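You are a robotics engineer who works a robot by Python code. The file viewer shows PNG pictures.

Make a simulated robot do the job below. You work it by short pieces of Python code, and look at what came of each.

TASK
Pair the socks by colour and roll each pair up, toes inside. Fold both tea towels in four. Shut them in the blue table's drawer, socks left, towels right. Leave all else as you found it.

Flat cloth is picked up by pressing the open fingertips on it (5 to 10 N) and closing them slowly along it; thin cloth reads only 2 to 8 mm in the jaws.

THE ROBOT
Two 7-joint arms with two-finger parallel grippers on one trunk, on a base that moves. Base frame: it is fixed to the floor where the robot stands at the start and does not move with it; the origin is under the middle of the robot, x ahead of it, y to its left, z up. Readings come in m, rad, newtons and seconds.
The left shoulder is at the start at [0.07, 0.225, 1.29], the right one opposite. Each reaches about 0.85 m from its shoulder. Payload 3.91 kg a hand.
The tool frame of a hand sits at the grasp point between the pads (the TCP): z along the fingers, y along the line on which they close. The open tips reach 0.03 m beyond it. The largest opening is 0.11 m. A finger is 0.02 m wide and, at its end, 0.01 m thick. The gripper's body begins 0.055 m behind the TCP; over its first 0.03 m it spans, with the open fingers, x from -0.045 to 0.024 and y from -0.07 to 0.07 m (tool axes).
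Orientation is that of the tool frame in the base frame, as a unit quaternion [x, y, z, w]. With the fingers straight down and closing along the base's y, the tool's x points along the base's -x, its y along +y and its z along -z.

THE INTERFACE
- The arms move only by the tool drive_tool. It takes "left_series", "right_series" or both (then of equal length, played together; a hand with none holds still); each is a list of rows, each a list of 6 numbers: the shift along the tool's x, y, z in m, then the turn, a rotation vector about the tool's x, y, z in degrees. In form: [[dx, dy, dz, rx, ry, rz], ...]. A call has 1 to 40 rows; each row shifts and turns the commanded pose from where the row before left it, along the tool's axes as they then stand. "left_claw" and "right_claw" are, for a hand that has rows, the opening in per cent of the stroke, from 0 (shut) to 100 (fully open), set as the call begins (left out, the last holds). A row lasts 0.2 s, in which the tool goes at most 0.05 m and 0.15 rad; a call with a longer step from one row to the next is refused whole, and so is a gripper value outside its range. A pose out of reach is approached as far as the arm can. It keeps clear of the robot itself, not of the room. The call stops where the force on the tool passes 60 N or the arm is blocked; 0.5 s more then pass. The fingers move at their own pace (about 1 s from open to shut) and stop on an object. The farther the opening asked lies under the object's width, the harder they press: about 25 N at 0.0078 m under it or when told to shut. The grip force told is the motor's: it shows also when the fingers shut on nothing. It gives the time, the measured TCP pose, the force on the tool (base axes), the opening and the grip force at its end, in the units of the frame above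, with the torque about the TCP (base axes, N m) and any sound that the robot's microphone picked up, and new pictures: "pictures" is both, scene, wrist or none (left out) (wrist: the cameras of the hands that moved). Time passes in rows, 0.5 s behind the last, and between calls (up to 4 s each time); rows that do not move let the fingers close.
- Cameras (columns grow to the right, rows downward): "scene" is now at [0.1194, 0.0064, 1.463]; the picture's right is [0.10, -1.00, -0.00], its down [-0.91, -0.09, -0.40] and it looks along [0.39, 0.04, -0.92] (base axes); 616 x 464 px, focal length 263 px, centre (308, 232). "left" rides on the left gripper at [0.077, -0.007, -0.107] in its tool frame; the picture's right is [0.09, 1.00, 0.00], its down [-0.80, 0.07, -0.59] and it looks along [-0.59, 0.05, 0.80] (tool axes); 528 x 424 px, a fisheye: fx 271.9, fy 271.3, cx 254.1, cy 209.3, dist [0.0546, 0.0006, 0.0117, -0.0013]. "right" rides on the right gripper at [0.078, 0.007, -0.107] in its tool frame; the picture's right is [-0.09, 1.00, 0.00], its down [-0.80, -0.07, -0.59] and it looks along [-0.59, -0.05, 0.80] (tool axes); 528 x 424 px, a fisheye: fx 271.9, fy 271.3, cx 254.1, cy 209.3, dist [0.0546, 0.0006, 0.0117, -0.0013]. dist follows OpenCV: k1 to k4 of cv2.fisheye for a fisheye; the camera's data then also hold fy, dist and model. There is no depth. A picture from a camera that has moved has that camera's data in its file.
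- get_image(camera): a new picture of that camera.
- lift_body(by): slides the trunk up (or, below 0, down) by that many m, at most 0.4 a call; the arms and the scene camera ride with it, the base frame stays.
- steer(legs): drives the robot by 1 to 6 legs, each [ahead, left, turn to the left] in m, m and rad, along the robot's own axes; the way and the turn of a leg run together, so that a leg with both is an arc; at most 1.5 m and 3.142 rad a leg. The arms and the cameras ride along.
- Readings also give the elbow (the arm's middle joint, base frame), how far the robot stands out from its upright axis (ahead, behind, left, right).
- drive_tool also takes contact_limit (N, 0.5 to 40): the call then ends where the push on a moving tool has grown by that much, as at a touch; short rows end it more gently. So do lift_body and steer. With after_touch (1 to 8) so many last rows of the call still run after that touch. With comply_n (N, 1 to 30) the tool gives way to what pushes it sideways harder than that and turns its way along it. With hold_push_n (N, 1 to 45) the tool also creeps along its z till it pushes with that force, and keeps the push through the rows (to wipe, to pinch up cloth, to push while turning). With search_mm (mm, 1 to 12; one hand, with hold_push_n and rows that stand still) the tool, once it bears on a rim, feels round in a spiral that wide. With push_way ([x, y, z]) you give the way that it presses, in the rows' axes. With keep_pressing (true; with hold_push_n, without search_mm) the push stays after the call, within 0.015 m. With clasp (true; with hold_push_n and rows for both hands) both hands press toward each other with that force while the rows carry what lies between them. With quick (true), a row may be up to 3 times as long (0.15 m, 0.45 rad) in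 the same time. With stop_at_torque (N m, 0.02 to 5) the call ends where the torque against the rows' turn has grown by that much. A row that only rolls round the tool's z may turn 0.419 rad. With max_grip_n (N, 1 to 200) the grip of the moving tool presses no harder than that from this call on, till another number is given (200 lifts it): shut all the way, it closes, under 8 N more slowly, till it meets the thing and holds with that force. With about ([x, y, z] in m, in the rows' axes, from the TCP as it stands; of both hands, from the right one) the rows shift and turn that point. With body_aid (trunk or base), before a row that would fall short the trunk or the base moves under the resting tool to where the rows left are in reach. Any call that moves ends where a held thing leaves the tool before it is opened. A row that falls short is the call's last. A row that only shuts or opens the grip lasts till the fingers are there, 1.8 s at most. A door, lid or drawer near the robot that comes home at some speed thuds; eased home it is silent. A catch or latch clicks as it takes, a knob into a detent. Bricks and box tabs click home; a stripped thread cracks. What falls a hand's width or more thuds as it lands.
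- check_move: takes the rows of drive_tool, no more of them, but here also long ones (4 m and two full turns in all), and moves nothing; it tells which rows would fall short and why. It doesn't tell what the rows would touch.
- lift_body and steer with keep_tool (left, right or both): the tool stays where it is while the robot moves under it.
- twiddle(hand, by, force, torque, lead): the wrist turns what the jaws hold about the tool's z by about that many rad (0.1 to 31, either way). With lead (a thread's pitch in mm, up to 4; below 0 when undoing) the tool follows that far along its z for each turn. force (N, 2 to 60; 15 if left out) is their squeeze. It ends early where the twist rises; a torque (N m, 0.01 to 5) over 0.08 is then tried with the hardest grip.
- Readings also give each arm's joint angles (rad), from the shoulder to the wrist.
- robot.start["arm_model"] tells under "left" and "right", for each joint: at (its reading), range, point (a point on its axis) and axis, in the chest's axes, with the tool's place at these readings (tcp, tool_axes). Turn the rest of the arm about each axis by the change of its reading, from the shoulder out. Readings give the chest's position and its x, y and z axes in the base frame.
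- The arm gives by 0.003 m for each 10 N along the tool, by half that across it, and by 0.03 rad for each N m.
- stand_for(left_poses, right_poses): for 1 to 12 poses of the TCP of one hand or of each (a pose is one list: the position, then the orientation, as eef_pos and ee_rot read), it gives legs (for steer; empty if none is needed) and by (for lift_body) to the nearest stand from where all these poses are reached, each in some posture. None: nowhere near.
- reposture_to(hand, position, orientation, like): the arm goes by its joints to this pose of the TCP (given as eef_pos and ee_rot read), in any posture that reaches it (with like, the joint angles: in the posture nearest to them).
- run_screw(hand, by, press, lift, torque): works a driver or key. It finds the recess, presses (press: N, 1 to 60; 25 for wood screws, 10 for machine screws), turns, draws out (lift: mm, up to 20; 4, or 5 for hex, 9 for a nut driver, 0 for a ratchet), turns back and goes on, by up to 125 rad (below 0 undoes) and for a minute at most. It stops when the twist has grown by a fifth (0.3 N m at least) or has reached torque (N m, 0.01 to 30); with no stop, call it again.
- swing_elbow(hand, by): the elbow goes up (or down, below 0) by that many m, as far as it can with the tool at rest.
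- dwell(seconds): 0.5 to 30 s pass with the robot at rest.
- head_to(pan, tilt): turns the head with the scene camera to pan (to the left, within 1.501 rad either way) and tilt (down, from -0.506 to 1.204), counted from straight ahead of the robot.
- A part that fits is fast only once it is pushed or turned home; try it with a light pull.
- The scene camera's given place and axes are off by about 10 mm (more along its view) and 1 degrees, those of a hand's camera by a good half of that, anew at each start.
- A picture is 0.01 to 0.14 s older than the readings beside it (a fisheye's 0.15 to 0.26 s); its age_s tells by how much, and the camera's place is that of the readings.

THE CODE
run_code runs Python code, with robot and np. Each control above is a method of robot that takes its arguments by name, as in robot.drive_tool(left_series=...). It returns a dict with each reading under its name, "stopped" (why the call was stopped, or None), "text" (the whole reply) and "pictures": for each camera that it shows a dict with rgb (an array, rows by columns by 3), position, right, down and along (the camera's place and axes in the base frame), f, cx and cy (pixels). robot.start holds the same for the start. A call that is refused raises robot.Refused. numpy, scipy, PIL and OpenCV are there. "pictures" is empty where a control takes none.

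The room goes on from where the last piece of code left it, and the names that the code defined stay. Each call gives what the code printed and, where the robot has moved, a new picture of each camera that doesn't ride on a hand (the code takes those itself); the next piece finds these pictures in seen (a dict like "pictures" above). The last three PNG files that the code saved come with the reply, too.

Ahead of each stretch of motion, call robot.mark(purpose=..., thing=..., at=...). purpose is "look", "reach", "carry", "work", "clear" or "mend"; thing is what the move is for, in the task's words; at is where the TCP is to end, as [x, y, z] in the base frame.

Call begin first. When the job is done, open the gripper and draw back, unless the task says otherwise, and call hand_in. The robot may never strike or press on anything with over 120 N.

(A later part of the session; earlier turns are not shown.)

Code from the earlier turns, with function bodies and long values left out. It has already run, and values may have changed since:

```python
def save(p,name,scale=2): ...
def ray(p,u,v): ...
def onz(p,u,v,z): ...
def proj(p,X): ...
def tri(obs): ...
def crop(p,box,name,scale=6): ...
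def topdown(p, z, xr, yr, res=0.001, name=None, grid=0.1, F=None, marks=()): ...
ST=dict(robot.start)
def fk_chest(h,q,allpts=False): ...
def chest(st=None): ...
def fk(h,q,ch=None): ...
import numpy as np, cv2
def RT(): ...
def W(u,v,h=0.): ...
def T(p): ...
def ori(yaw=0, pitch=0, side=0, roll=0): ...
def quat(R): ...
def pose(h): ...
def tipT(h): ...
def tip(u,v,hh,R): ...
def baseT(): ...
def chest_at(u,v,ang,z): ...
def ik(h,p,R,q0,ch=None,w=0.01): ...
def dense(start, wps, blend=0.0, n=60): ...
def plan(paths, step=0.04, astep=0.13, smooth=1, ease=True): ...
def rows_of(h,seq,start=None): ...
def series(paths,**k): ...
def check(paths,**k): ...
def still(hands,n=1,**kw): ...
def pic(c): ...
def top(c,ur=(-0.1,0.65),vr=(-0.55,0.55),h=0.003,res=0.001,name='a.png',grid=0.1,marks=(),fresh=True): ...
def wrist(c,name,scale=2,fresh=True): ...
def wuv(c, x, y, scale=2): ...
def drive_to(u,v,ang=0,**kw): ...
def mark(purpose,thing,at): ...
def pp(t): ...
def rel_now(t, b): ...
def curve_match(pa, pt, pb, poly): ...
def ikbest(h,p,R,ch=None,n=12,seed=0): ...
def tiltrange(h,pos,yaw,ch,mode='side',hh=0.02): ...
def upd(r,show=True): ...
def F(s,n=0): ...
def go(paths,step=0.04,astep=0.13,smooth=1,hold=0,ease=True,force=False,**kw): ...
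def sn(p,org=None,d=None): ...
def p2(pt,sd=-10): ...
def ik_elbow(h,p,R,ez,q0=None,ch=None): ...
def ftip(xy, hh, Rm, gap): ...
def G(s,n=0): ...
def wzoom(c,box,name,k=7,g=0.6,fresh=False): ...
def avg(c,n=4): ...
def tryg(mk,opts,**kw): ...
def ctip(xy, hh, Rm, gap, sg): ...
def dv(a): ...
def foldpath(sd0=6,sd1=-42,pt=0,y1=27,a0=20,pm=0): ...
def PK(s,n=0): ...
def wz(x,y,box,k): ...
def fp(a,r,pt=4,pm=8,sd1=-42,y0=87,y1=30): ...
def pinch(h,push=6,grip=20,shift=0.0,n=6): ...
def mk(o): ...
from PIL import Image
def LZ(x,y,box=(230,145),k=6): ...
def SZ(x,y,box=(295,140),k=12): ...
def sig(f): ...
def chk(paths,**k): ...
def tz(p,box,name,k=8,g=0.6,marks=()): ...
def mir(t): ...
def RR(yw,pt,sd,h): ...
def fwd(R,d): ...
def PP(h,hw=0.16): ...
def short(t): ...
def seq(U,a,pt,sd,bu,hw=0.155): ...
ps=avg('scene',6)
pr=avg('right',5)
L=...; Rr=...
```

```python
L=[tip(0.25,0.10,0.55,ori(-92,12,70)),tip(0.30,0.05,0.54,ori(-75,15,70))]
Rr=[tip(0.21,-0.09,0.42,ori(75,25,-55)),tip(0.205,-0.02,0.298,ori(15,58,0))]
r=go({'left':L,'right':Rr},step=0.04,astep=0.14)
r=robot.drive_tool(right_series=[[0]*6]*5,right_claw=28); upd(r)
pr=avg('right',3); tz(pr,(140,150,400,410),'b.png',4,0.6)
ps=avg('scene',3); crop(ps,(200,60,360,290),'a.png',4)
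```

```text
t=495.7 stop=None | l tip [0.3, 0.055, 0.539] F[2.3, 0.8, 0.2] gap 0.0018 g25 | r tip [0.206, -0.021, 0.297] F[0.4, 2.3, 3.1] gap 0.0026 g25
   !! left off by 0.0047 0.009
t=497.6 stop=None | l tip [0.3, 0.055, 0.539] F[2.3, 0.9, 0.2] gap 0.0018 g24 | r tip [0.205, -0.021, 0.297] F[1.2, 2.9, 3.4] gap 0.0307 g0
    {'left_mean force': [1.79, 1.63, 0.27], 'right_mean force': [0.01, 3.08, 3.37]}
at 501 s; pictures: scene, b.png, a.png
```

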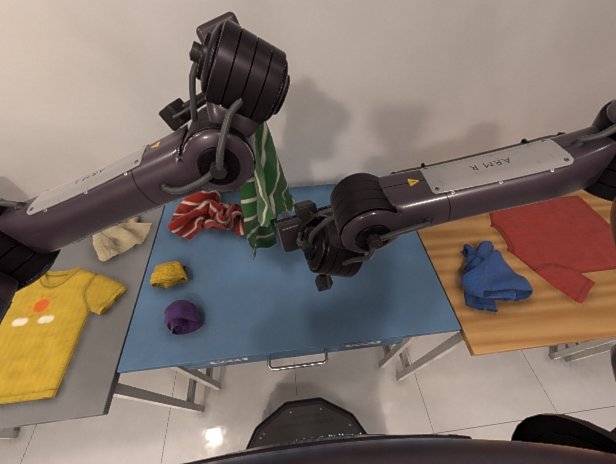

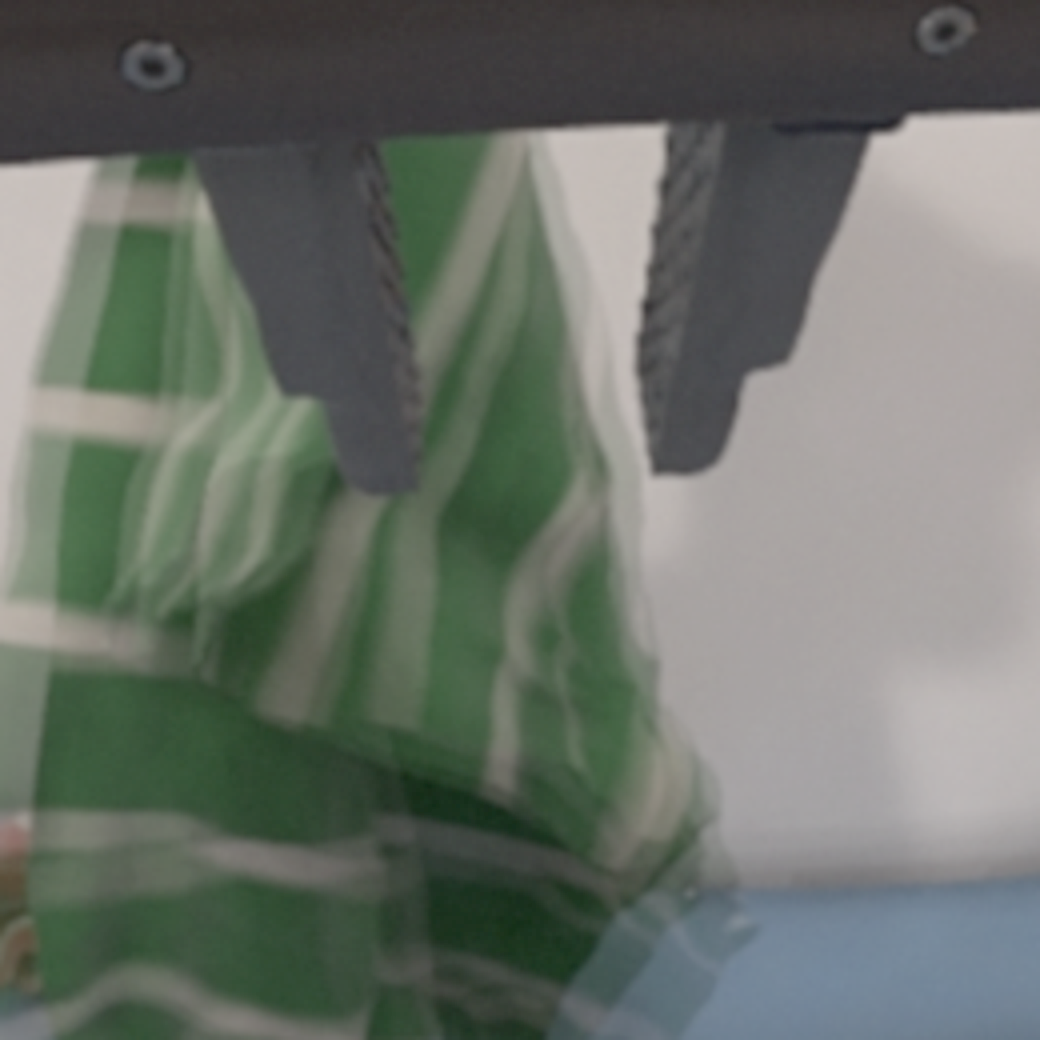

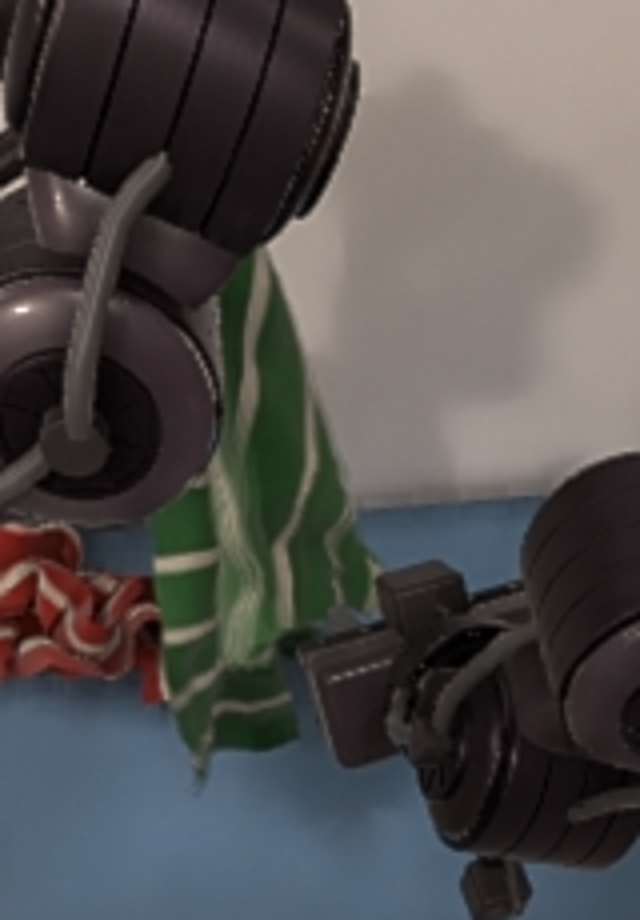

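```python
robot.dwell(seconds=2)
pr=avg('right',3); tz(pr,(100,170,340,410),'b.png',4,0.6)
ps=avg('scene',3); crop(ps,(225,160,305,270),'a.png',9)
wrist('left','c.png')
```

```text
at 506 s; pictures: scene, b.png, a.png, c.png
```

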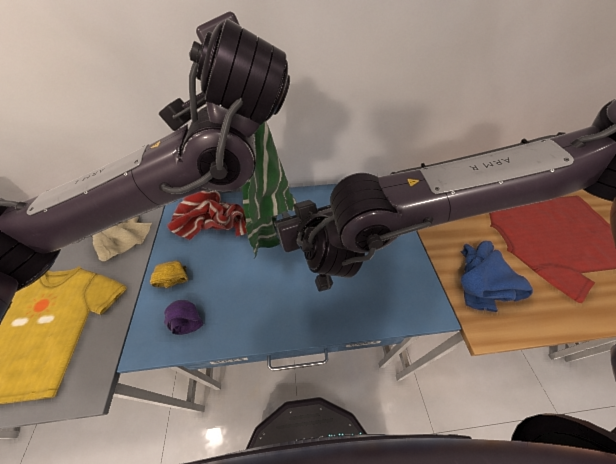

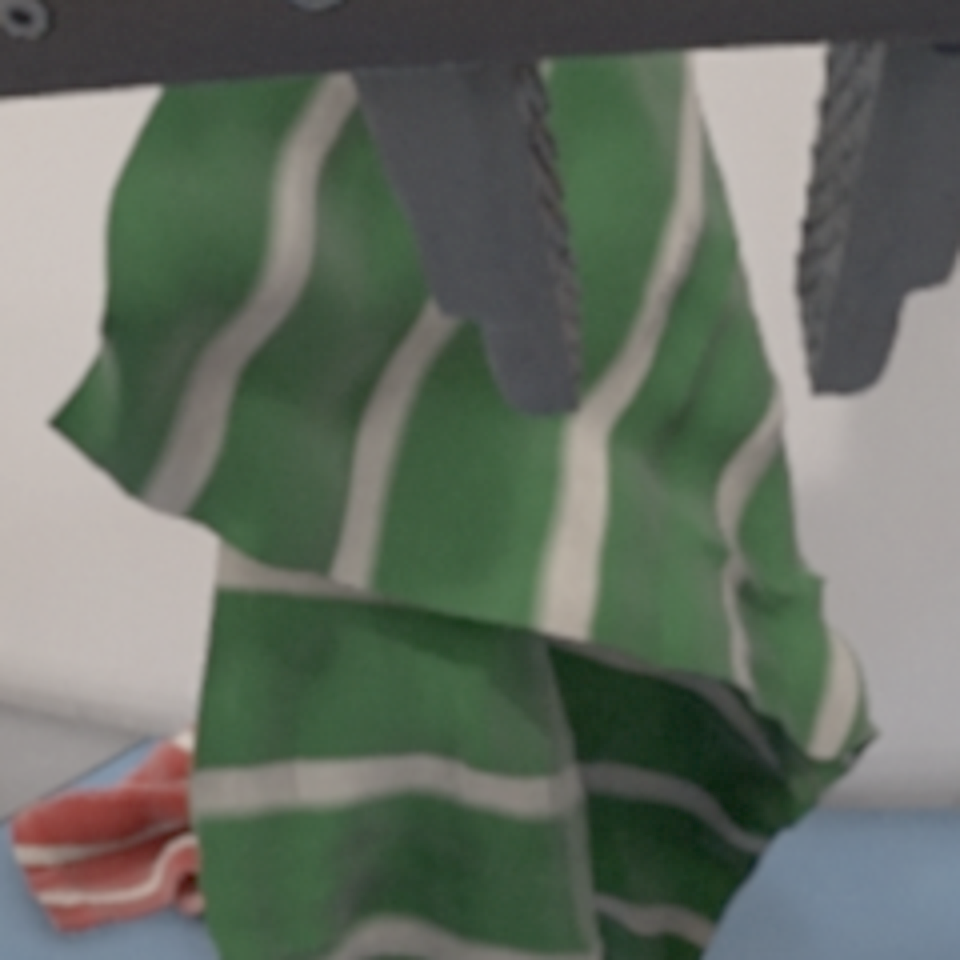

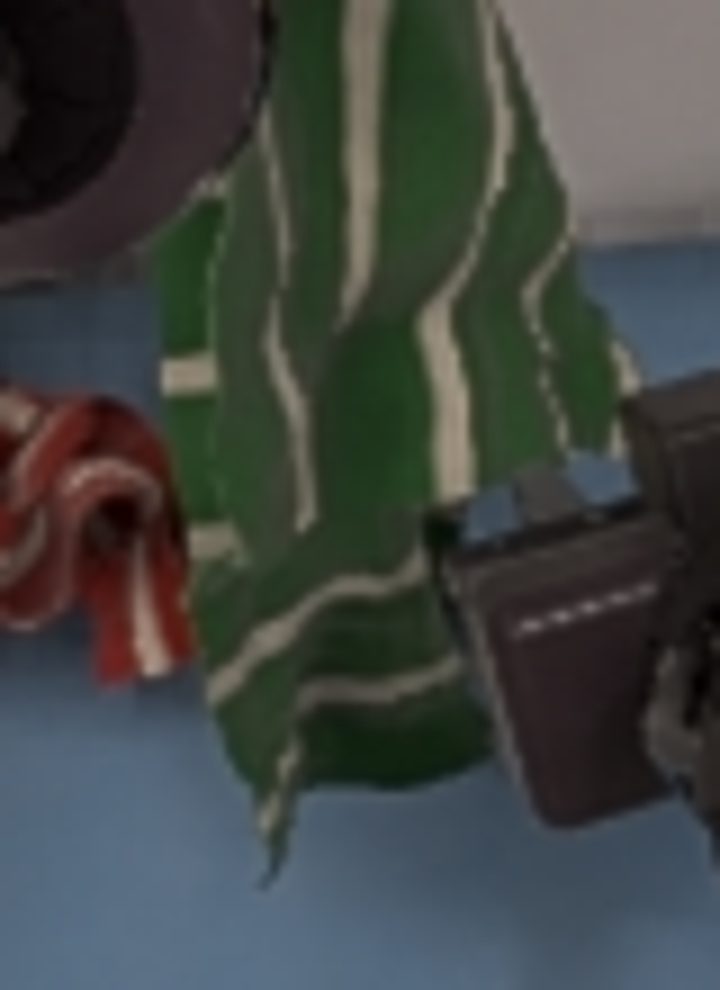

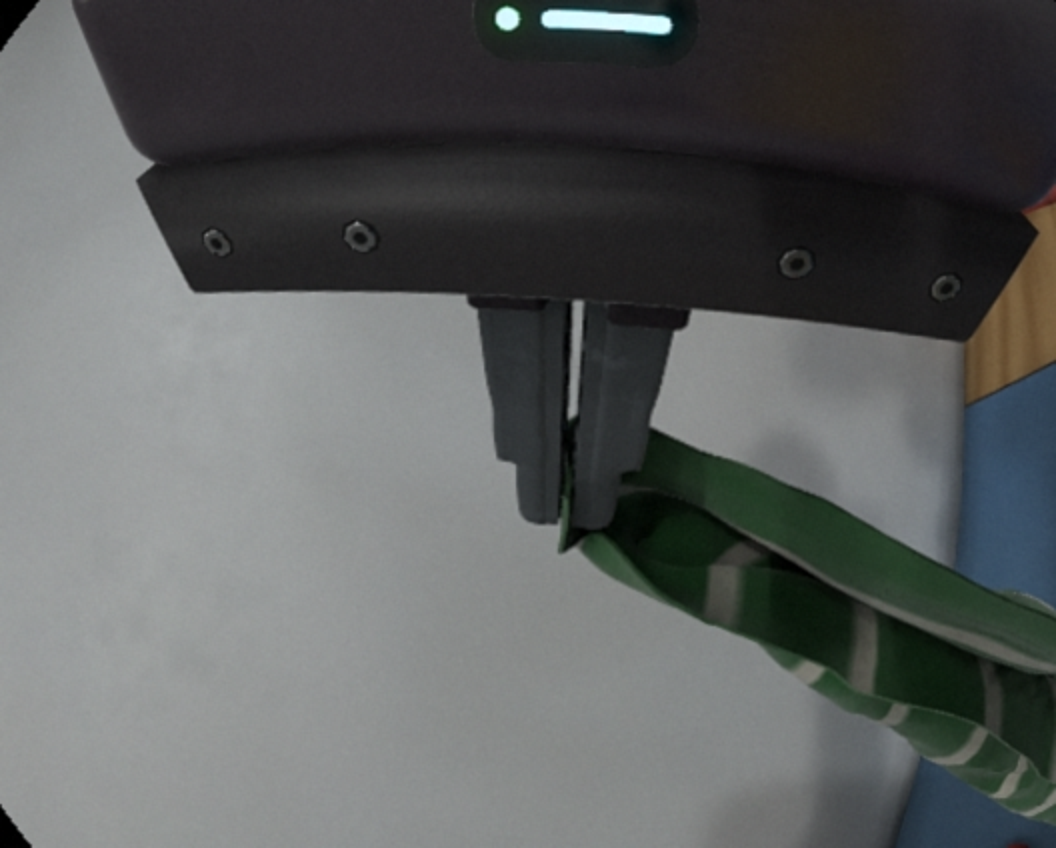

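```python
for nm,a,b in [('corner',(50,422),(255,595)),('s1',(165,505),(305,527)),('s3',(565,635),(455,500)),('s1kink',(265,305),(272,335)),('ridge s6',(195,790),(215,695)),('edge s6',(575,795),(425,560))]:
    X,res=tri([(pr,*LZ(*a,(100,170),4)),(ps,*SZ(*b,(225,160),9))]); print(nm,T(X),res)
def along(p,uv,ss,others):
    o,d=ray(p,*uv) if isinstance(ray(p,*uv),tuple) else (np.array(p['position']),ray(p,*uv))
    d=np.array(d)/np.linalg.norm(d)
    for s in ss:
        X=np.array(o)+s*d; print(s,T(X),[f(X) for f in others])
def inS(p,box,k): return lambda X: np.round((np.array(proj(p,X)[:2])+.5-np.array(box))*k)
along(pr,LZ(50,422,(100,170),4),[0.14,0.16,0.18,0.2,0.22,0.24],[inS(ps,(225,160),9)])
```

```text
corner [0.18   0.0701 0.287 ] [array([-7.6,  4.7]), array([-1.4,  2.3])]
s1 [0.2061 0.0637 0.2726] [array([-13.8,   9.3]), array([-2.8,  4.4])]
s3 [0.2626 0.0229 0.2262] [array([-0.7,  0.4]), array([-0.2,  0.2])]
s1kink [0.2456 0.0677 0.3038] [array([-11. ,   5.8]), array([-3.1,  3.4])]
ridge s6 [0.2221 0.0931 0.2003] [array([-0.3,  0.3]), array([-0.1,  0.2])]
edge s6 [0.2864 0.0349 0.1741] [array([ 0.8, -0.4]), array([ 0.2, -0.2])]
0.14 [0.1484 0.0446 0.2888] [array([352., 708.])]
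0.16 [0.1622 0.0589 0.2866] [array([290., 671.])]
0.18 [0.176  0.0732 0.2845] [array([231., 636.])]
0.2 [0.1899 0.0875 0.2823] [array([173., 602.])]
0.22 [0.2037 0.1018 0.2801] [array([118., 569.])]
0.24 [0.2175 0.1161 0.2779] [array([ 64., 537.])]
at 506 s; pictures: none, as the robot has not moved
```

```python
ps=avg('scene',8)
im=Image.fromarray(ps['rgb'].astype(np.uint8)).crop((238,185,278,245)).resize((640,960),Image.BICUBIC)
a=np.array(im).astype(float); a=255*np.clip(a/150,0,1)**0.8; Image.fromarray(a.astype(np.uint8)).save('a.png')
for nm,a,b in [('s2',(350,585),(305,527)),('s2kink',(385,400),(272,335))]:
    X,res=tri([(pr,*LZ(*a,(100,170),4)),(ps,*SZ(*b,(225,160),9))]); print(nm,T(X),res)
along(pr,LZ(50,422,(100,170),4),[0.16,0.18,0.2,0.22],[inS(ps,(238,185),16)])
along(pr,LZ(165,505,(100,170),4),[0.16,0.18,0.2,0.22],[inS(ps,(238,185),16)])
```

```text
s2 [0.2445 0.0624 0.2412] [array([-0.8,  0.4]), array([-0.2,  0.2])]
s2kink [0.2805 0.0676 0.2762] [array([-3. ,  1.4]), array([-1. ,  0.9])]
0.16 [0.1622 0.0589 0.2866] [array([308., 794.])]
0.18 [0.176  0.0732 0.2845] [array([203., 731.])]
0.2 [0.1899 0.0875 0.2823] [array([100., 670.])]
0.22 [0.2037 0.1018 0.2801] [array([  1., 611.])]
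0.16 [0.171  0.0469 0.2742] [array([412., 789.])]
0.18 [0.1859 0.0597 0.2704] [array([321., 727.])]
0.2 [0.2008 0.0725 0.2667] [array([232., 668.])]
0.22 [0.2157 0.0853 0.2629] [array([148., 611.])]
at 506 s; pictures: a.png
```

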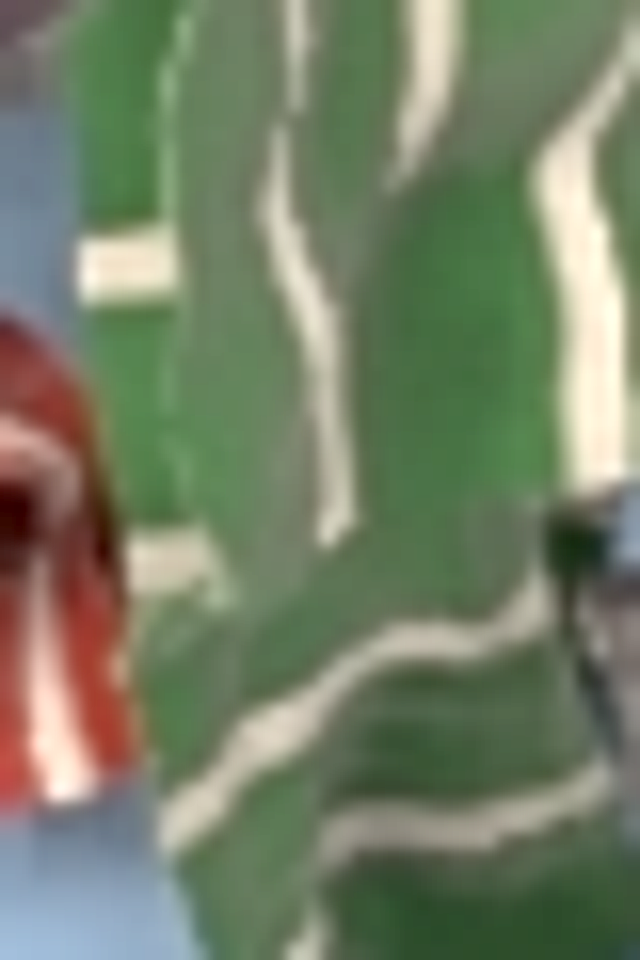

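```python
C=W(0.188,0.084,0.283)
for yw,pt in [(0,58),(8,58),(15,58),(20,58),(20,65),(25,58)]:
    R=ori(yw,pt,0); tcp=C-R@np.array([0.008,0.012,0.008]); pre=(tcp-R[:,2]*0.045,R)
    print(yw,pt,T(tcp+R[:,2]*.03),short(chk({'right':[tip(0.165,0.01,0.31,ori(15,58,0)),pre,(tcp,R)]},step=0.03)))
```

```text
0 58 [0.2109 0.072  0.2781] every row is in reach
8 58 [0.2123 0.0753 0.2781] every row is in reach
15 58 [0.2132 0.0783 0.2781] every row is in reach
20 58 [0.2136 0.0806 0.2781] every row is in reach
20 65 [0.214  0.0807 0.281 ] every row is in reach
25 58 [0.2138 0.0828 0.2781] every row is in reach
at 506 s; pictures: scene
```

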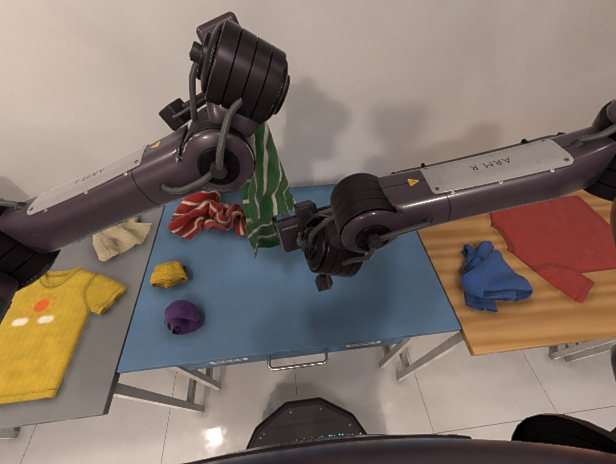

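```python
R=ori(0,58,0); tcp=C-R@np.array([0.008,0.012,0.008]); pre=(tcp-R[:,2]*0.04,R)
mark('reach','green tea towel',tcp)
r=go({'right':[tip(0.165,0.01,0.31,ori(15,58,0)),pre]},step=0.03,right_claw=50)
pr2=avg('right',3); tz(pr2,(160,160,380,380),'b.png',5,0.6,marks=[(0.188,0.084,0.283),(0.201,0.0725,0.267),(0.2445,0.0624,0.2412),(0.2221,0.0931,0.2003)])
```

```text
t=509.4 stop=None | l tip [0.3, 0.055, 0.539] F[1.6, 2.8, 0.4] gap 0.0018 g25 | r tip [0.178, 0.073, 0.3] F[0.9, 3.1, 3.2] gap 0.0546 g0
at 510 s; pictures: scene, b.png
```

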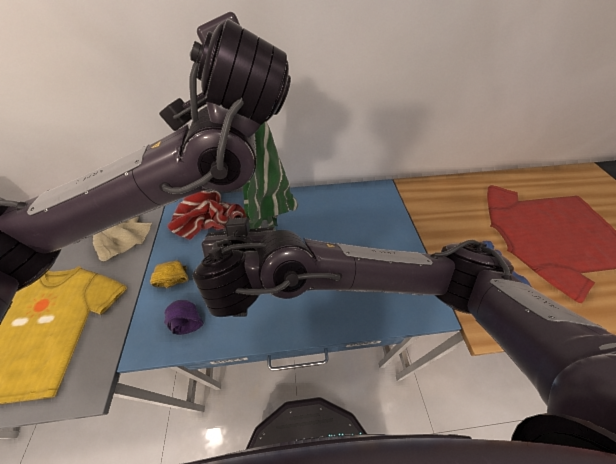

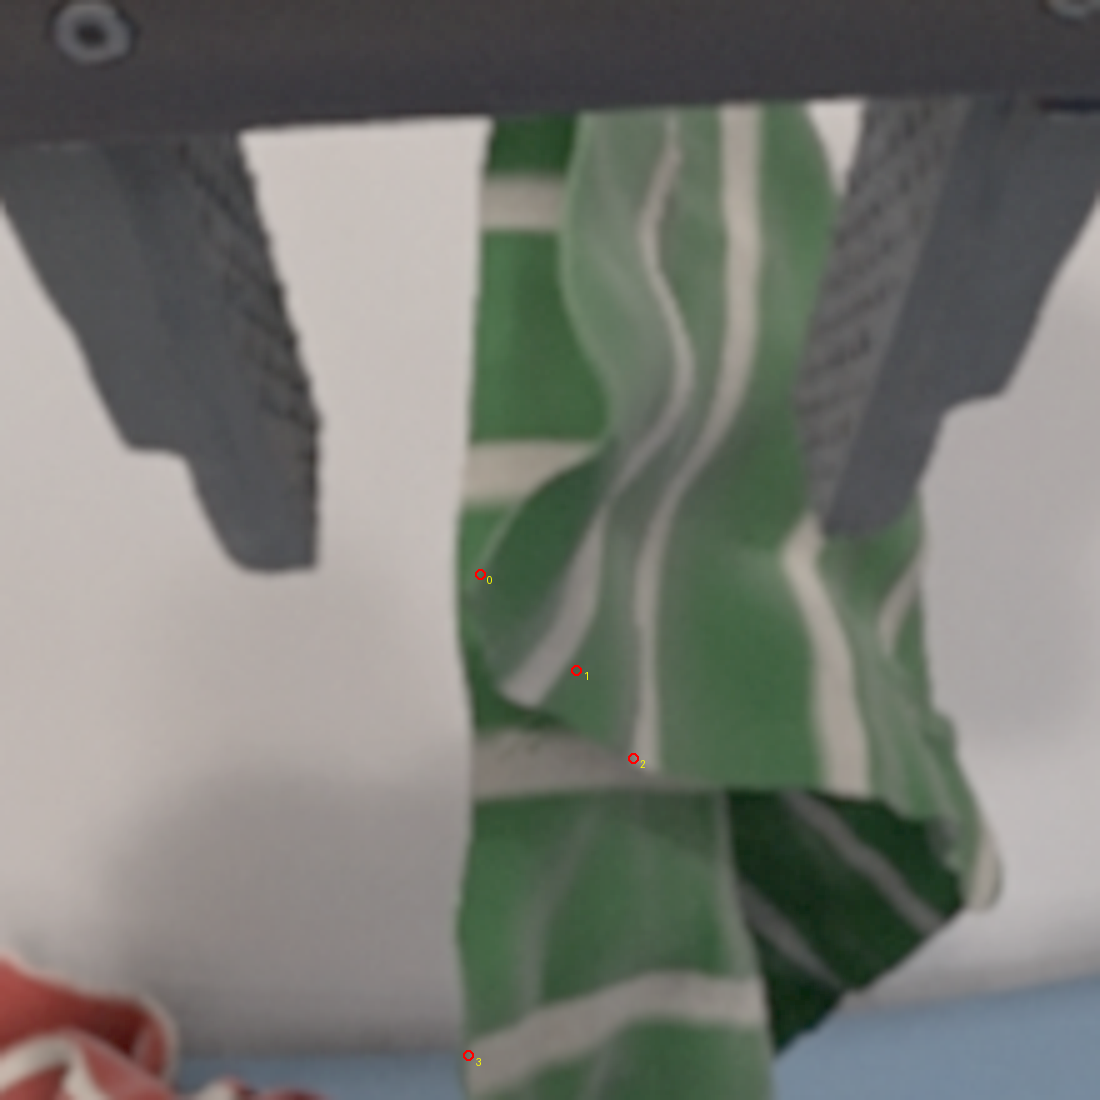

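```python
out={}
for nm,a,b in [('corner',(50,422),(468,592)),('s1',(165,505),(520,698)),('s2',(350,585),(645,768)),('ridge5',(218,565),(472,770)),('ridge6',(195,790),(462,1075)),('edge6',(575,795),(765,1000))]:
    X,res=tri([(pr,*LZ(*a,(100,170),4)),(pr2,*LZ(*b,(160,160),5))]); print(nm,T(X),R.T@(X-tcp),np.round(res,1).tolist()); out[nm]=X
for nm,a,b in [('ridge4',(130,560),(465,470)),('ridge3',(80,270),(482,205)),('r4b',(80,270),(465,470)),('r5b',(130,560),(472,770))]:
    X,res=tri([(ps,*SZ(*a,(238,185),16)),(pr2,*LZ(*b,(160,160),5))]); print(nm,T(X),R.T@(X-tcp),np.round(res,1).tolist())
```

```text
corner [0.188  0.0857 0.2817] [0.0091 0.0137 0.0086] [[0.0, -1.3], [0.1, 1.3]]
s1 [0.2097 0.0804 0.2631] [0.0134 0.0084 0.0369] [[0.1, -1.8], [0.2, 1.8]]
s2 [0.2406 0.0609 0.2413] [ 0.0155 -0.0111  0.0747] [[0.0, -0.9], [0.1, 0.9]]
ridge5 [0.2344 0.089  0.2453] [0.0154 0.017  0.0674] [[0.0, -0.9], [0.1, 1.0]]
ridge6 [0.2228 0.0946 0.198 ] [0.0617 0.0226 0.0825] [[0.2, -1.5], [0.2, 1.6]]
edge6 [0.2888 0.035  0.1723] [ 0.0485 -0.037   0.1521] [[0.0, -1.0], [0.2, 0.9]]
ridge4 [0.1983 0.0833 0.2949] [-0.0076  0.0113  0.0104] [[-0.9, -0.0], [-2.9, -0.4]]
ridge3 [0.216  0.0809 0.3321] [-0.0485  0.0089  0.0057] [[0.2, 0.0], [0.5, 0.0]]
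r4b [0.2555 0.0886 0.2918] [-0.0352  0.0166  0.0606] [[0.8, 0.1], [2.0, 0.3]]
r5b [0.243  0.0908 0.2423] [0.0134 0.0188 0.0762] [[0.6, 0.1], [1.8, 0.3]]
at 510 s; pictures: none, as the robot has not moved
```

```python
tcp=out['corner']-R@np.array([0.008,0.006,0.008])
r=go({'right':[(tcp,R)]},step=0.02,astep=0.1)
pr3=pic('right'); tz(pr3,(160,160,380,380),'a.png',4,0.6)
r=robot.drive_tool(right_series=[[0]*6]*7,right_claw=0,max_grip_n=22); upd(r)
pr4=pic('right'); tz(pr4,(160,160,380,380),'b.png',4,0.6)
```

```text
t=510.9 stop=None | l tip [0.3, 0.055, 0.539] F[1.4, 2.6, 0.0] gap 0.0018 g25 | r tip [0.212, 0.079, 0.277] F[0.8, 0.3, 2.4] gap 0.0546 g0
t=514.0 stop=None | l tip [0.3, 0.055, 0.539] F[1.4, 2.7, -0.1] gap 0.0018 g25 | r tip [0.211, 0.079, 0.277] F[0.0, 3.7, 2.2] gap 0.0026 g25
    {'left_mean force': [0.4, 3.09, 0.09], 'right_mean force': [-1.12, 2.9, 2.69]}
at 515 s; pictures: scene, a.png, b.png
```

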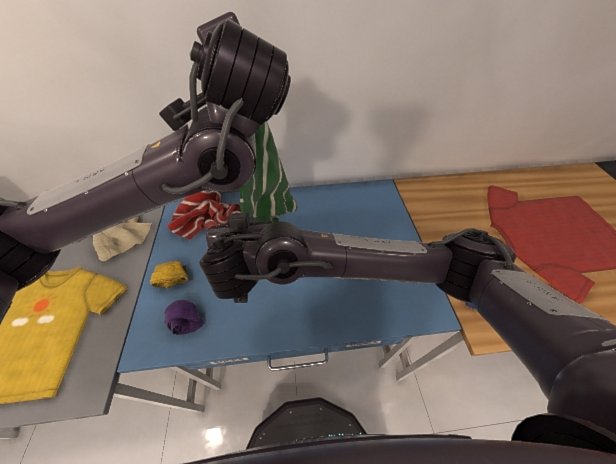

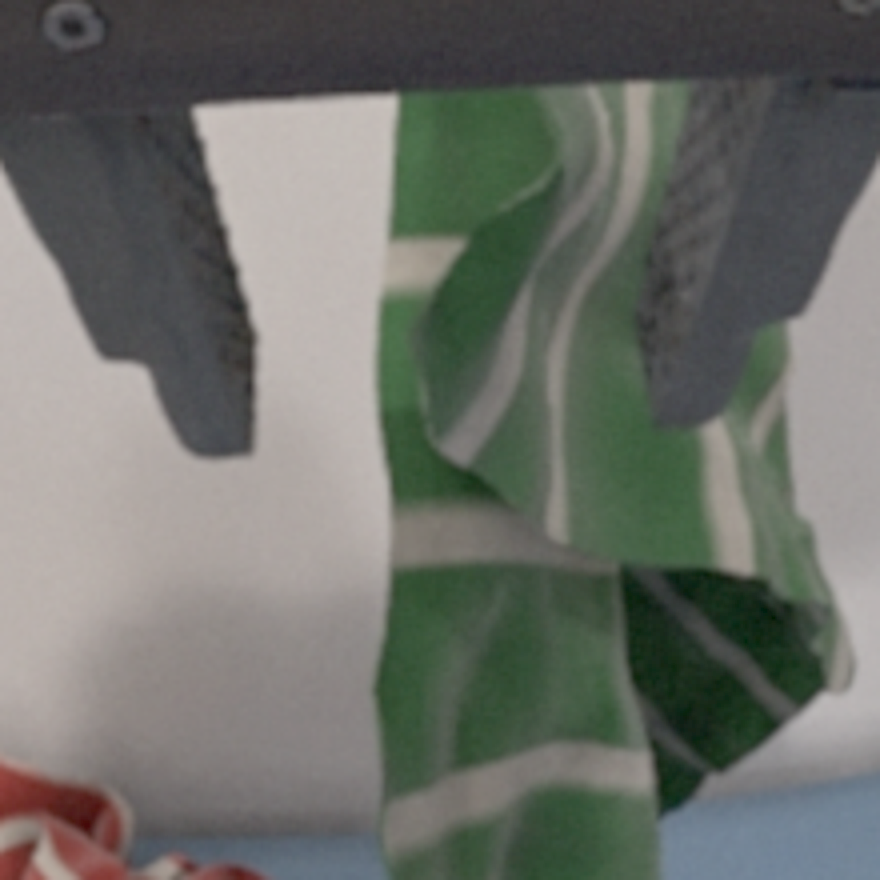

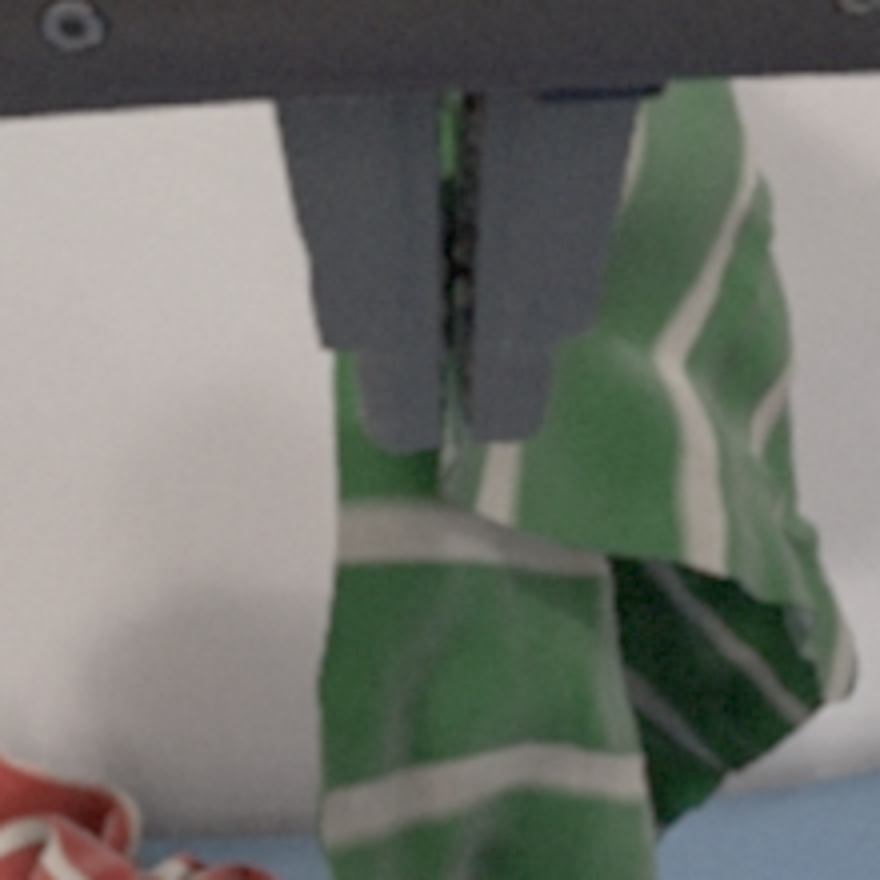

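```python
def seq(U,a,pt,sd,bu,hw=0.145,H=0.53):
    du=-0.3176-bu
    sp={'left':[tip(0.28,0.09,0.54,ori(-85,12,70)),tip(U+0.03,0.13,0.535,ori(-90-a/2,pt,sd)),tip(U,0.14,H,ori(-90-a,pt,sd))],
        'right':[tip(0.20,-0.02,0.31,ori(30,55,-20)),tip(U+0.01,-0.09,0.41,ori(80+a/2,pt+10,-sd)),tip(U,-0.14,H,ori(90+a,pt,-sd))]}
    def PP(h):
        sg=1 if h=='left' else -1
        return [tip(U,sg*hw,0.45,RR(-90-a,pt,sd,h)),tip(0.29+du,sg*hw,0.24,RR(-90-a,pt,70,h)),tip(0.17+du,sg*hw,0.12,RR(-90-a,pt/2,60,h)),tip(0.04+du,sg*hw,0.02,RR(-90-a,0,55,h))]
    return sp,{h:sp[h]+PP(h) for h in sp}
for U,a,pt,sd,bu in [(0.20,20,10,70,-0.53),(0.20,15,10,70,-0.53),(0.18,20,10,70,-0.53)]:
    sp,al=seq(U,a,pt,sd,bu)
    print(U,a,pt,sd,bu,short(chk(al,step=0.05,astep=0.15)),[round(np.linalg.norm(a[0]+a[1][:,2]*0.03-b[0]-b[1][:,2]*0.03),3) for a,b in zip(sp['left'],sp['right'])])
```

```text
0.2 20 10 70 -0.53 left hand would fall short: row 14, 15, 16, 17, 18, 19, 20, 21, 22, 24, 25, 26, 27, 28, 29 (row 14: the arm would meet the robot's body; short by 0.01 m and 0.0 rad) [np.float64(0.267), np.float64(0.254), np.float64(0.28)]
0.2 15 10 70 -0.53 left hand would fall short: row 14, 15, 16, 17, 18, 19, 20, 21, 23, 24, 25, 26, 27, 28 (row 14: the arm would meet the robot's body; short by 0.033 m and 0.0 rad) | right hand would fall short: row 13, 14, 15, 16, 17, 18, 19, 20, 21, 23, 24, 25, 26, 27, 28 (row 13: the arm would meet the robot's body; short by 0.02 m and 0.0 rad) [np.float64(0.267), np.float64(0.254), np.float64(0.28)]
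0.18 20 10 70 -0.53 left hand would fall short: row 14, 15, 16, 17, 18, 19, 20, 21, 22, 23, 24, 25, 26, 27, 28, 29 (row 14: the arm would meet the robot's body; short by 0.009 m and 0.0 rad) | right hand would fall short: row 12, 13, 14, 15, 16, 17, 18, 19, 20, 21, 22, 23, 24, 25, 26, 27, 28, 29 (row 12: joint 4, 5 at its end (1 is at the shoulder); short by 0.036 m and 0.14 rad) [np.float64(0.267), np.float64(0.254), np.float64(0.28)]
at 515 s; pictures: scene
```

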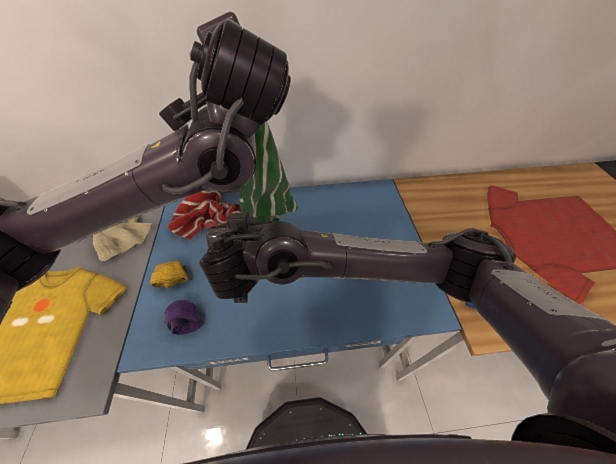

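```python
for U,a,pt,sd,bu in [(0.24,20,10,70,-0.56),(0.24,25,10,70,-0.56),(0.24,20,20,70,-0.56),(0.26,20,10,70,-0.57),(0.24,20,15,60,-0.56)]:
    sp,al=seq(U,a,pt,sd,bu)
    print(U,a,pt,sd,bu,short(chk(al,step=0.05,astep=0.15)))
```

```text
0.24 20 10 70 -0.56 left hand would fall short: row 13, 14, 15, 16, 17, 18, 19, 20, 21, 24, 25, 26, 27, 28 (row 13: the arm would meet the robot's body; short by 0.028 m and 0.0 rad)
0.24 25 10 70 -0.56 left hand would fall short: row 13, 15, 16, 17, 18, 19, 20, 21, 22, 26, 27, 28, 29 (row 13: the arm would meet the robot's body; short by 0.02 m and 0.035 rad)
0.24 20 20 70 -0.56 left hand would fall short: row 12, 13, 14, 15, 16, 17, 18, 19, 20, 23, 24, 25, 26, 27 (row 12: the arm would meet the robot's body; short by 0.035 m and 0.0 rad)
0.26 20 10 70 -0.57 left hand would fall short: row 12, 13, 14, 15, 16, 17, 18, 19, 20, 21, 25, 26, 27, 28 (row 12: the arm would meet the robot's body; short by 0.014 m and 0.052 rad)
0.24 20 15 60 -0.56 left hand would fall short: row 15, 16, 17, 18, 19, 20, 21, 25, 26, 27, 28 (row 15: the arm would meet the robot's body; short by 0.045 m and 0.017 rad)
at 515 s; pictures: scene
```

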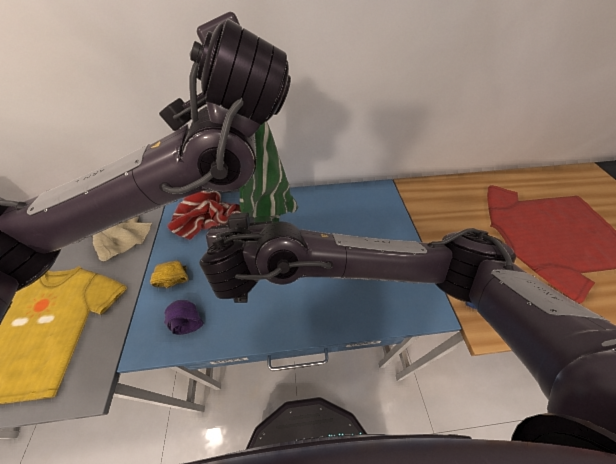

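```python
print(ST['left_joint angles'],T(ST['left_elbow'])); print(ST['right_joint angles'],T(ST['right_elbow']))
sp,al=seq(0.24,20,10,70,-0.56)
for h in ('left',):
    q=np.array(ST[h+'_joint angles'])
    for t in al[h]:
        o=ik(h,*t,q); 
        b=ikbest(h,*t)
        print(pp(t) if False else T(t[0]),np.round(o[0],2),np.round(o[1:],4),'| best',np.round(b[1],2),b[0])
        q=o[0]
```

```text
[1.319, 0.396, -1.257, 1.923, 0.768, -1.791, -0.747] [0.0299 0.3261 0.474 ]
[0.951, 0.246, -1.386, 1.864, -0.41, -1.611, 1.808] [-0.0013 -0.2771  0.37  ]
[0.2517 0.0897 0.55  ] [ 1.    0.44 -0.93  2.11  0.81 -1.65 -1.15] [0.0005 0.0025] | best [ 0.76  0.23 -0.46  2.13 -0.44 -1.63 -0.4 ] (np.True_, np.float64(0.38060633869317906))
[0.2425 0.1366 0.5451] [ 0.55 -0.07 -0.3   2.23  0.67 -1.55 -1.95] [0.0011 0.0053] | best [ 0.52 -0.11 -0.25  2.24  0.55 -1.54 -1.89] (np.True_, np.float64(0.2768874848888365))
[0.2141 0.1513 0.5401] [ 0.51 -0.33 -0.08  2.31  0.66 -1.69 -2.34] [0.0004 0.0019] | best [ 1.01  1.01 -0.47  2.28 -1.16 -0.53  0.58] (np.True_, np.float64(0.23713108762575708))
[0.2141 0.1563 0.4601] [ 0.4  -0.4  -0.09  2.3   1.25 -1.6  -3.  ] [0.0049 0.0205] | best [ 0.39  0.6  -0.01  2.3  -1.16 -0.75  0.06] (np.True_, np.float64(0.21127970454459977))
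[0.5065 0.1563 0.2501] [ 1.01 -0.37  1.13  0.76 -0.21 -0.7  -2.59] [0.002  0.0047] | best [ 1.07  0.38 -1.16  0.74 -0.17  0.02 -0.31] (np.True_, np.float64(0.7087781356179673))
[0.3884 0.1551 0.1349] [ 0.5  -0.4   0.68  1.14 -0.39 -0.71 -2.23] [0.001  0.0013] | best [ 0.88  0.62 -1.35  1.18 -0.05 -0.2  -0.27] (np.True_, np.float64(1.0208479055859094))
[0.2593 0.1534 0.0372] [ 0.06 -0.4   0.49  1.37 -0.45 -0.57 -2.18] [0.0004 0.0007] | best [ 0.47  0.69 -1.2   1.4   0.13 -0.33 -0.59] (np.True_, np.float64(1.0909167488383766))
at 515 s; pictures: none, as the robot has not moved
```

```python
for y1,p1,s1,y2,p2,s2 in [(-110,20,60,-125,20,60),(-100,35,55,-115,30,60),(-120,10,70,-130,10,70),(-90,45,45,-110,30,60),(-100,15,45,-115,15,50)]:
  for U,a,pt,sd,bu in [(0.24,22,12,68,-0.56)]:
    sp,al=seq(U,a,pt,sd,bu)
    al['left'][0]=tip(0.29,0.08,0.535,ori(y1,p1,s1)); al['left'][1]=tip(0.27,0.125,0.53,ori(y2,p2,s2))
    print(y1,p1,s1,y2,p2,s2,short(chk(al,step=0.05,astep=0.15)))
```

```text
-110 20 60 -125 20 60 left hand would fall short: row 11, 12, 16, 17, 18, 19, 20, 21, 22, 23, 24, 28, 29, 30, 31 (row 11: the arm would meet the robot's body; short by 0.008 m and 0.035 rad)
-100 35 55 -115 30 60 left hand would fall short: row 12, 15, 17, 18, 19, 20, 21, 22, 23, 24, 28, 29, 30, 31 (row 12: the arm would meet the robot's body; short by 0.004 m and 0.017 rad)
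-120 10 70 -130 10 70 left hand would fall short: row 5, 6, 7, 8, 9, 10, 11, 12 (row 5: the arm would meet the robot's body; short by 0.009 m and 0.157 rad)
-90 45 45 -110 30 60 left hand would fall short: row 16, 17, 18, 19, 20, 21, 22, 23, 24, 28, 29, 30, 31 (row 16: the arm would meet the robot's body; short by 0.011 m and 0.0 rad)
-100 15 45 -115 15 50 left hand would fall short: row 10, 11, 12, 15, 18, 19, 20, 21, 22, 23, 24, 28, 29, 30, 31 (row 10: the arm would meet the robot's body; short by 0.003 m and 0.017 rad)
at 515 s; pictures: scene
```

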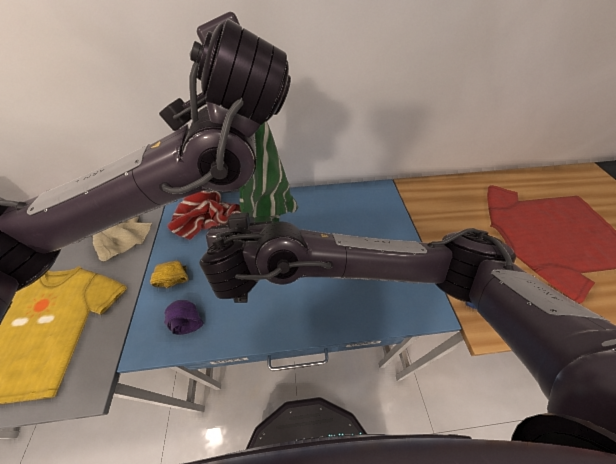

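```python
def elbow_of(h,q):
    o=fk(h,q); return o
o=fk('left',np.array(ST['left_joint angles'])); print(type(o),len(o),[np.shape(x) for x in o])
def selfmotion(h,q,t,steps=14,ds=0.15):
    from scipy.spatial.transform import Rotation as Ro
    res=[]
    for sg in (1,-1):
        qq=np.array(q,float); prev=None; L=[]
        for k in range(steps):
            f0=fk(h,qq); J=np.zeros((6,7))
            for i in range(7):
                d=qq.copy(); d[i]+=1e-4; f=fk(h,d)
                J[:3,i]=(f[0]-f0[0])/1e-4; J[3:,i]=Ro.from_matrix(f[1]@f0[1].T).as_rotvec()/1e-4
            n=np.linalg.svd(J)[2][-1]
            if prev is None: n=n*sg*np.sign(n[4] if abs(n[4])>1e-3 else 1)
            elif n@prev<0: n=-n
            prev=n; o=ik(h,*t,qq+ds*n); qq=o[0]
            L.append((qq.copy(),o[1]))
        res.append(L)
    return res
res=selfmotion('left',ST['left_joint angles'],pose('left'),12,0.25)
for L in res:
    for q,e in L:
        f=fk('left',q); print(np.round(q,2),round(e,4),T(f[2]) if len(f)>2 and np.shape(f[2])==(3,) else '')
    print()
```

```text
<class 'tuple'> 2 [(3,), (3, 3)]
[ 1.38  0.39 -1.34  1.89  0.96 -1.8  -0.87] 0.0 
[ 1.45  0.38 -1.43  1.86  1.14 -1.84 -0.98] 0.0 
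[ 1.54  0.36 -1.53  1.83  1.32 -1.89 -1.07] 0.0 
[ 1.62  0.34 -1.63  1.8   1.47 -1.95 -1.13] 0.0 
[ 1.62  0.34 -1.63  1.8   1.47 -1.95 -1.13] 0.0001 
[ 1.62  0.34 -1.63  1.8   1.47 -1.95 -1.13] 0.0001 
[ 1.62  0.34 -1.63  1.8   1.47 -1.95 -1.13] 0.0001 
[ 1.62  0.34 -1.63  1.8   1.47 -1.95 -1.13] 0.0001 
[ 1.62  0.34 -1.63  1.8   1.47 -1.95 -1.13] 0.0001 
[ 1.62  0.34 -1.63  1.8   1.47 -1.95 -1.13] 0.0001 
[ 1.62  0.34 -1.63  1.8   1.47 -1.95 -1.13] 0.0001 
[ 1.62  0.34 -1.63  1.8   1.47 -1.95 -1.13] 0.0001 

[ 1.25  0.39 -1.16  1.93  0.58 -1.76 -0.64] 0.0 
[ 1.19  0.38 -1.08  1.94  0.38 -1.75 -0.52] 0.0 
[ 1.14  0.36 -0.99  1.95  0.19 -1.74 -0.4 ] 0.0 
[ 1.1   0.34 -0.91  1.95 -0.01 -1.74 -0.28] 0.0 
[ 1.06  0.3  -0.84  1.95 -0.21 -1.74 -0.16] 0.0 
[ 1.03  0.26 -0.76  1.94 -0.41 -1.75 -0.04] 0.0 
[ 1.01  0.21 -0.69  1.93 -0.6  -1.76  0.08] 0.0 
[ 0.99  0.16 -0.62  1.91 -0.8  -1.78  0.2 ] 0.0 
[ 0.97  0.09 -0.55  1.88 -1.   -1.81  0.31] 0.0 
[ 0.95  0.01 -0.48  1.85 -1.19 -1.85  0.42] 0.0 
[ 0.94 -0.07 -0.41  1.82 -1.38 -1.91  0.51] 0.0 
[ 0.93 -0.12 -0.36  1.8  -1.47 -1.95  0.55] 0.0
at 515 s; pictures: none, as the robot has not moved
```

```python
mark('work','green tea towel',W(0.24,-0.14,0.53))
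r=robot.swing_elbow(hand='left',by=-0.09); upd(r); print(ST['left_joint angles'],T(ST['left_elbow']))
for U,a,pt,sd,bu in [(0.24,20,10,70,-0.56),(0.24,22,12,68,-0.56),(0.24,25,10,70,-0.56),(0.22,20,10,70,-0.55)]:
    sp,al=seq(U,a,pt,sd,bu)
    print(U,a,pt,sd,bu,short(chk(al,step=0.05,astep=0.15)))
```

```text
t=515.7 stop=None | l tip [0.3, 0.055, 0.539] F[1.4, 2.3, 0.8] gap 0.0018 g25 | r tip [0.211, 0.079, 0.277] F[0.2, 4.0, 2.2] gap 0.0026 g25
    {'left hand out of reach, approached as far as the arm can': 'row 1'}
[1.302, 0.396, -1.229, 1.929, 0.714, -1.785, -0.717] [0.0286 0.3255 0.469 ]
0.24 20 10 70 -0.56 left hand would fall short: row 12, 14, 15, 16, 17, 18, 19, 20, 21, 24, 25, 26, 27, 28 (row 12: the arm would meet the robot's body; short by 0.004 m and 0.017 rad)
0.24 22 12 68 -0.56 left hand would fall short: row 13, 15, 16, 17, 18, 19, 20, 21, 25, 26, 27, 28 (row 13: the arm would meet the robot's body; short by 0.036 m and 0.0 rad)
0.24 25 10 70 -0.56 left hand would fall short: row 12, 14, 15, 16, 17, 18, 19, 20, 21, 22, 25, 26, 27, 28, 29 (row 12: the arm would meet the robot's body; short by 0.01 m and 0.07 rad)
0.22 20 10 70 -0.55 left hand would fall short: row 13, 14, 15, 16, 17, 18, 19, 20, 21, 24, 25, 26, 27, 28 (row 13: the arm would meet the robot's body; short by 0.018 m and 0.0 rad)
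at 516 s; pictures: scene
```

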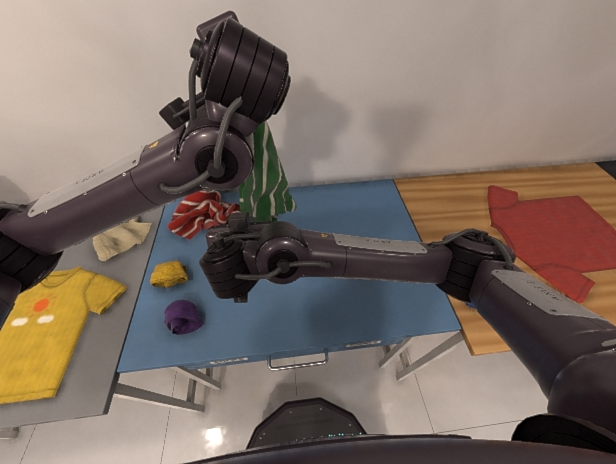

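```python
import time
rng=np.random.default_rng(1); good=[]; t0=time.time()
U,a,pt,sd,bu=0.24,22,12,68,-0.56
for i in range(120):
    sp,al=seq(U,a,pt,sd,bu)
    pr_=dict(u1=rng.uniform(0.27,0.36),v1=rng.uniform(0.06,0.12),h1=rng.uniform(0.44,0.53),y1=rng.uniform(-120,-80),p1=rng.uniform(10,45),s1=rng.uniform(55,88),
             u2=rng.uniform(0.25,0.33),h2=rng.uniform(0.47,0.53),y2=rng.uniform(-135,-105),p2=rng.uniform(10,40),s2=rng.uniform(60,88))
    g_=pr_
    L=[tip(g_['u1'],g_['v1'],g_['h1'],ori(g_['y1'],g_['p1'],g_['s1'])),tip(g_['u2'],0.125,g_['h2'],ori(g_['y2'],g_['p2'],g_['s2']))]+al['left'][2:]
    c=chk({'left':L},step=0.05,astep=0.15)
    if 'every' in c: good.append(g_); print({k:round(v,2) for k,v in g_.items()})
    if len(good)>=8 or time.time()-t0>150: break
print(i,time.time()-t0)
```

```text
{'u1': 0.34, 'v1': 0.1, 'h1': 0.52, 'y1': -118.42, 'p1': 28.5, 's1': 70.16, 'u2': 0.25, 'h2': 0.51, 'y2': -109.42, 'p2': 27.79, 's2': 67.28}
{'u1': 0.34, 'v1': 0.1, 'h1': 0.48, 'y1': -85.31, 'p1': 32.12, 's1': 81.74, 'u2': 0.28, 'h2': 0.5, 'y2': -129.11, 'p2': 39.88, 's2': 66.81}
{'u1': 0.36, 'v1': 0.11, 'h1': 0.51, 'y1': -89.63, 'p1': 30.89, 's1': 85.28, 'u2': 0.31, 'h2': 0.5, 'y2': -132.69, 'p2': 24.65, 's2': 65.96}
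{'u1': 0.28, 'v1': 0.1, 'h1': 0.46, 'y1': -104.3, 'p1': 18.12, 's1': 82.76, 'u2': 0.28, 'h2': 0.53, 'y2': -116.24, 'p2': 30.81, 's2': 74.6}
{'u1': 0.34, 'v1': 0.09, 'h1': 0.46, 'y1': -108.54, 'p1': 43.15, 's1': 86.74, 'u2': 0.3, 'h2': 0.49, 'y2': -113.66, 'p2': 16.5, 's2': 69.02}
{'u1': 0.28, 'v1': 0.08, 'h1': 0.48, 'y1': -101.09, 'p1': 38.0, 's1': 76.22, 'u2': 0.29, 'h2': 0.52, 'y2': -129.08, 'p2': 13.12, 's2': 71.02}
{'u1': 0.3, 'v1': 0.12, 'h1': 0.46, 'y1': -91.43, 'p1': 43.75, 's1': 80.17, 'u2': 0.31, 'h2': 0.51, 'y2': -110.84, 'p2': 18.14, 's2': 77.55}
{'u1': 0.34, 'v1': 0.08, 'h1': 0.48, 'y1': -101.14, 'p1': 40.51, 's1': 59.56, 'u2': 0.28, 'h2': 0.5, 'y2': -121.91, 'p2': 27.94, 's2': 73.97}
47 10.51477599143982
at 516 s; pictures: scene
```

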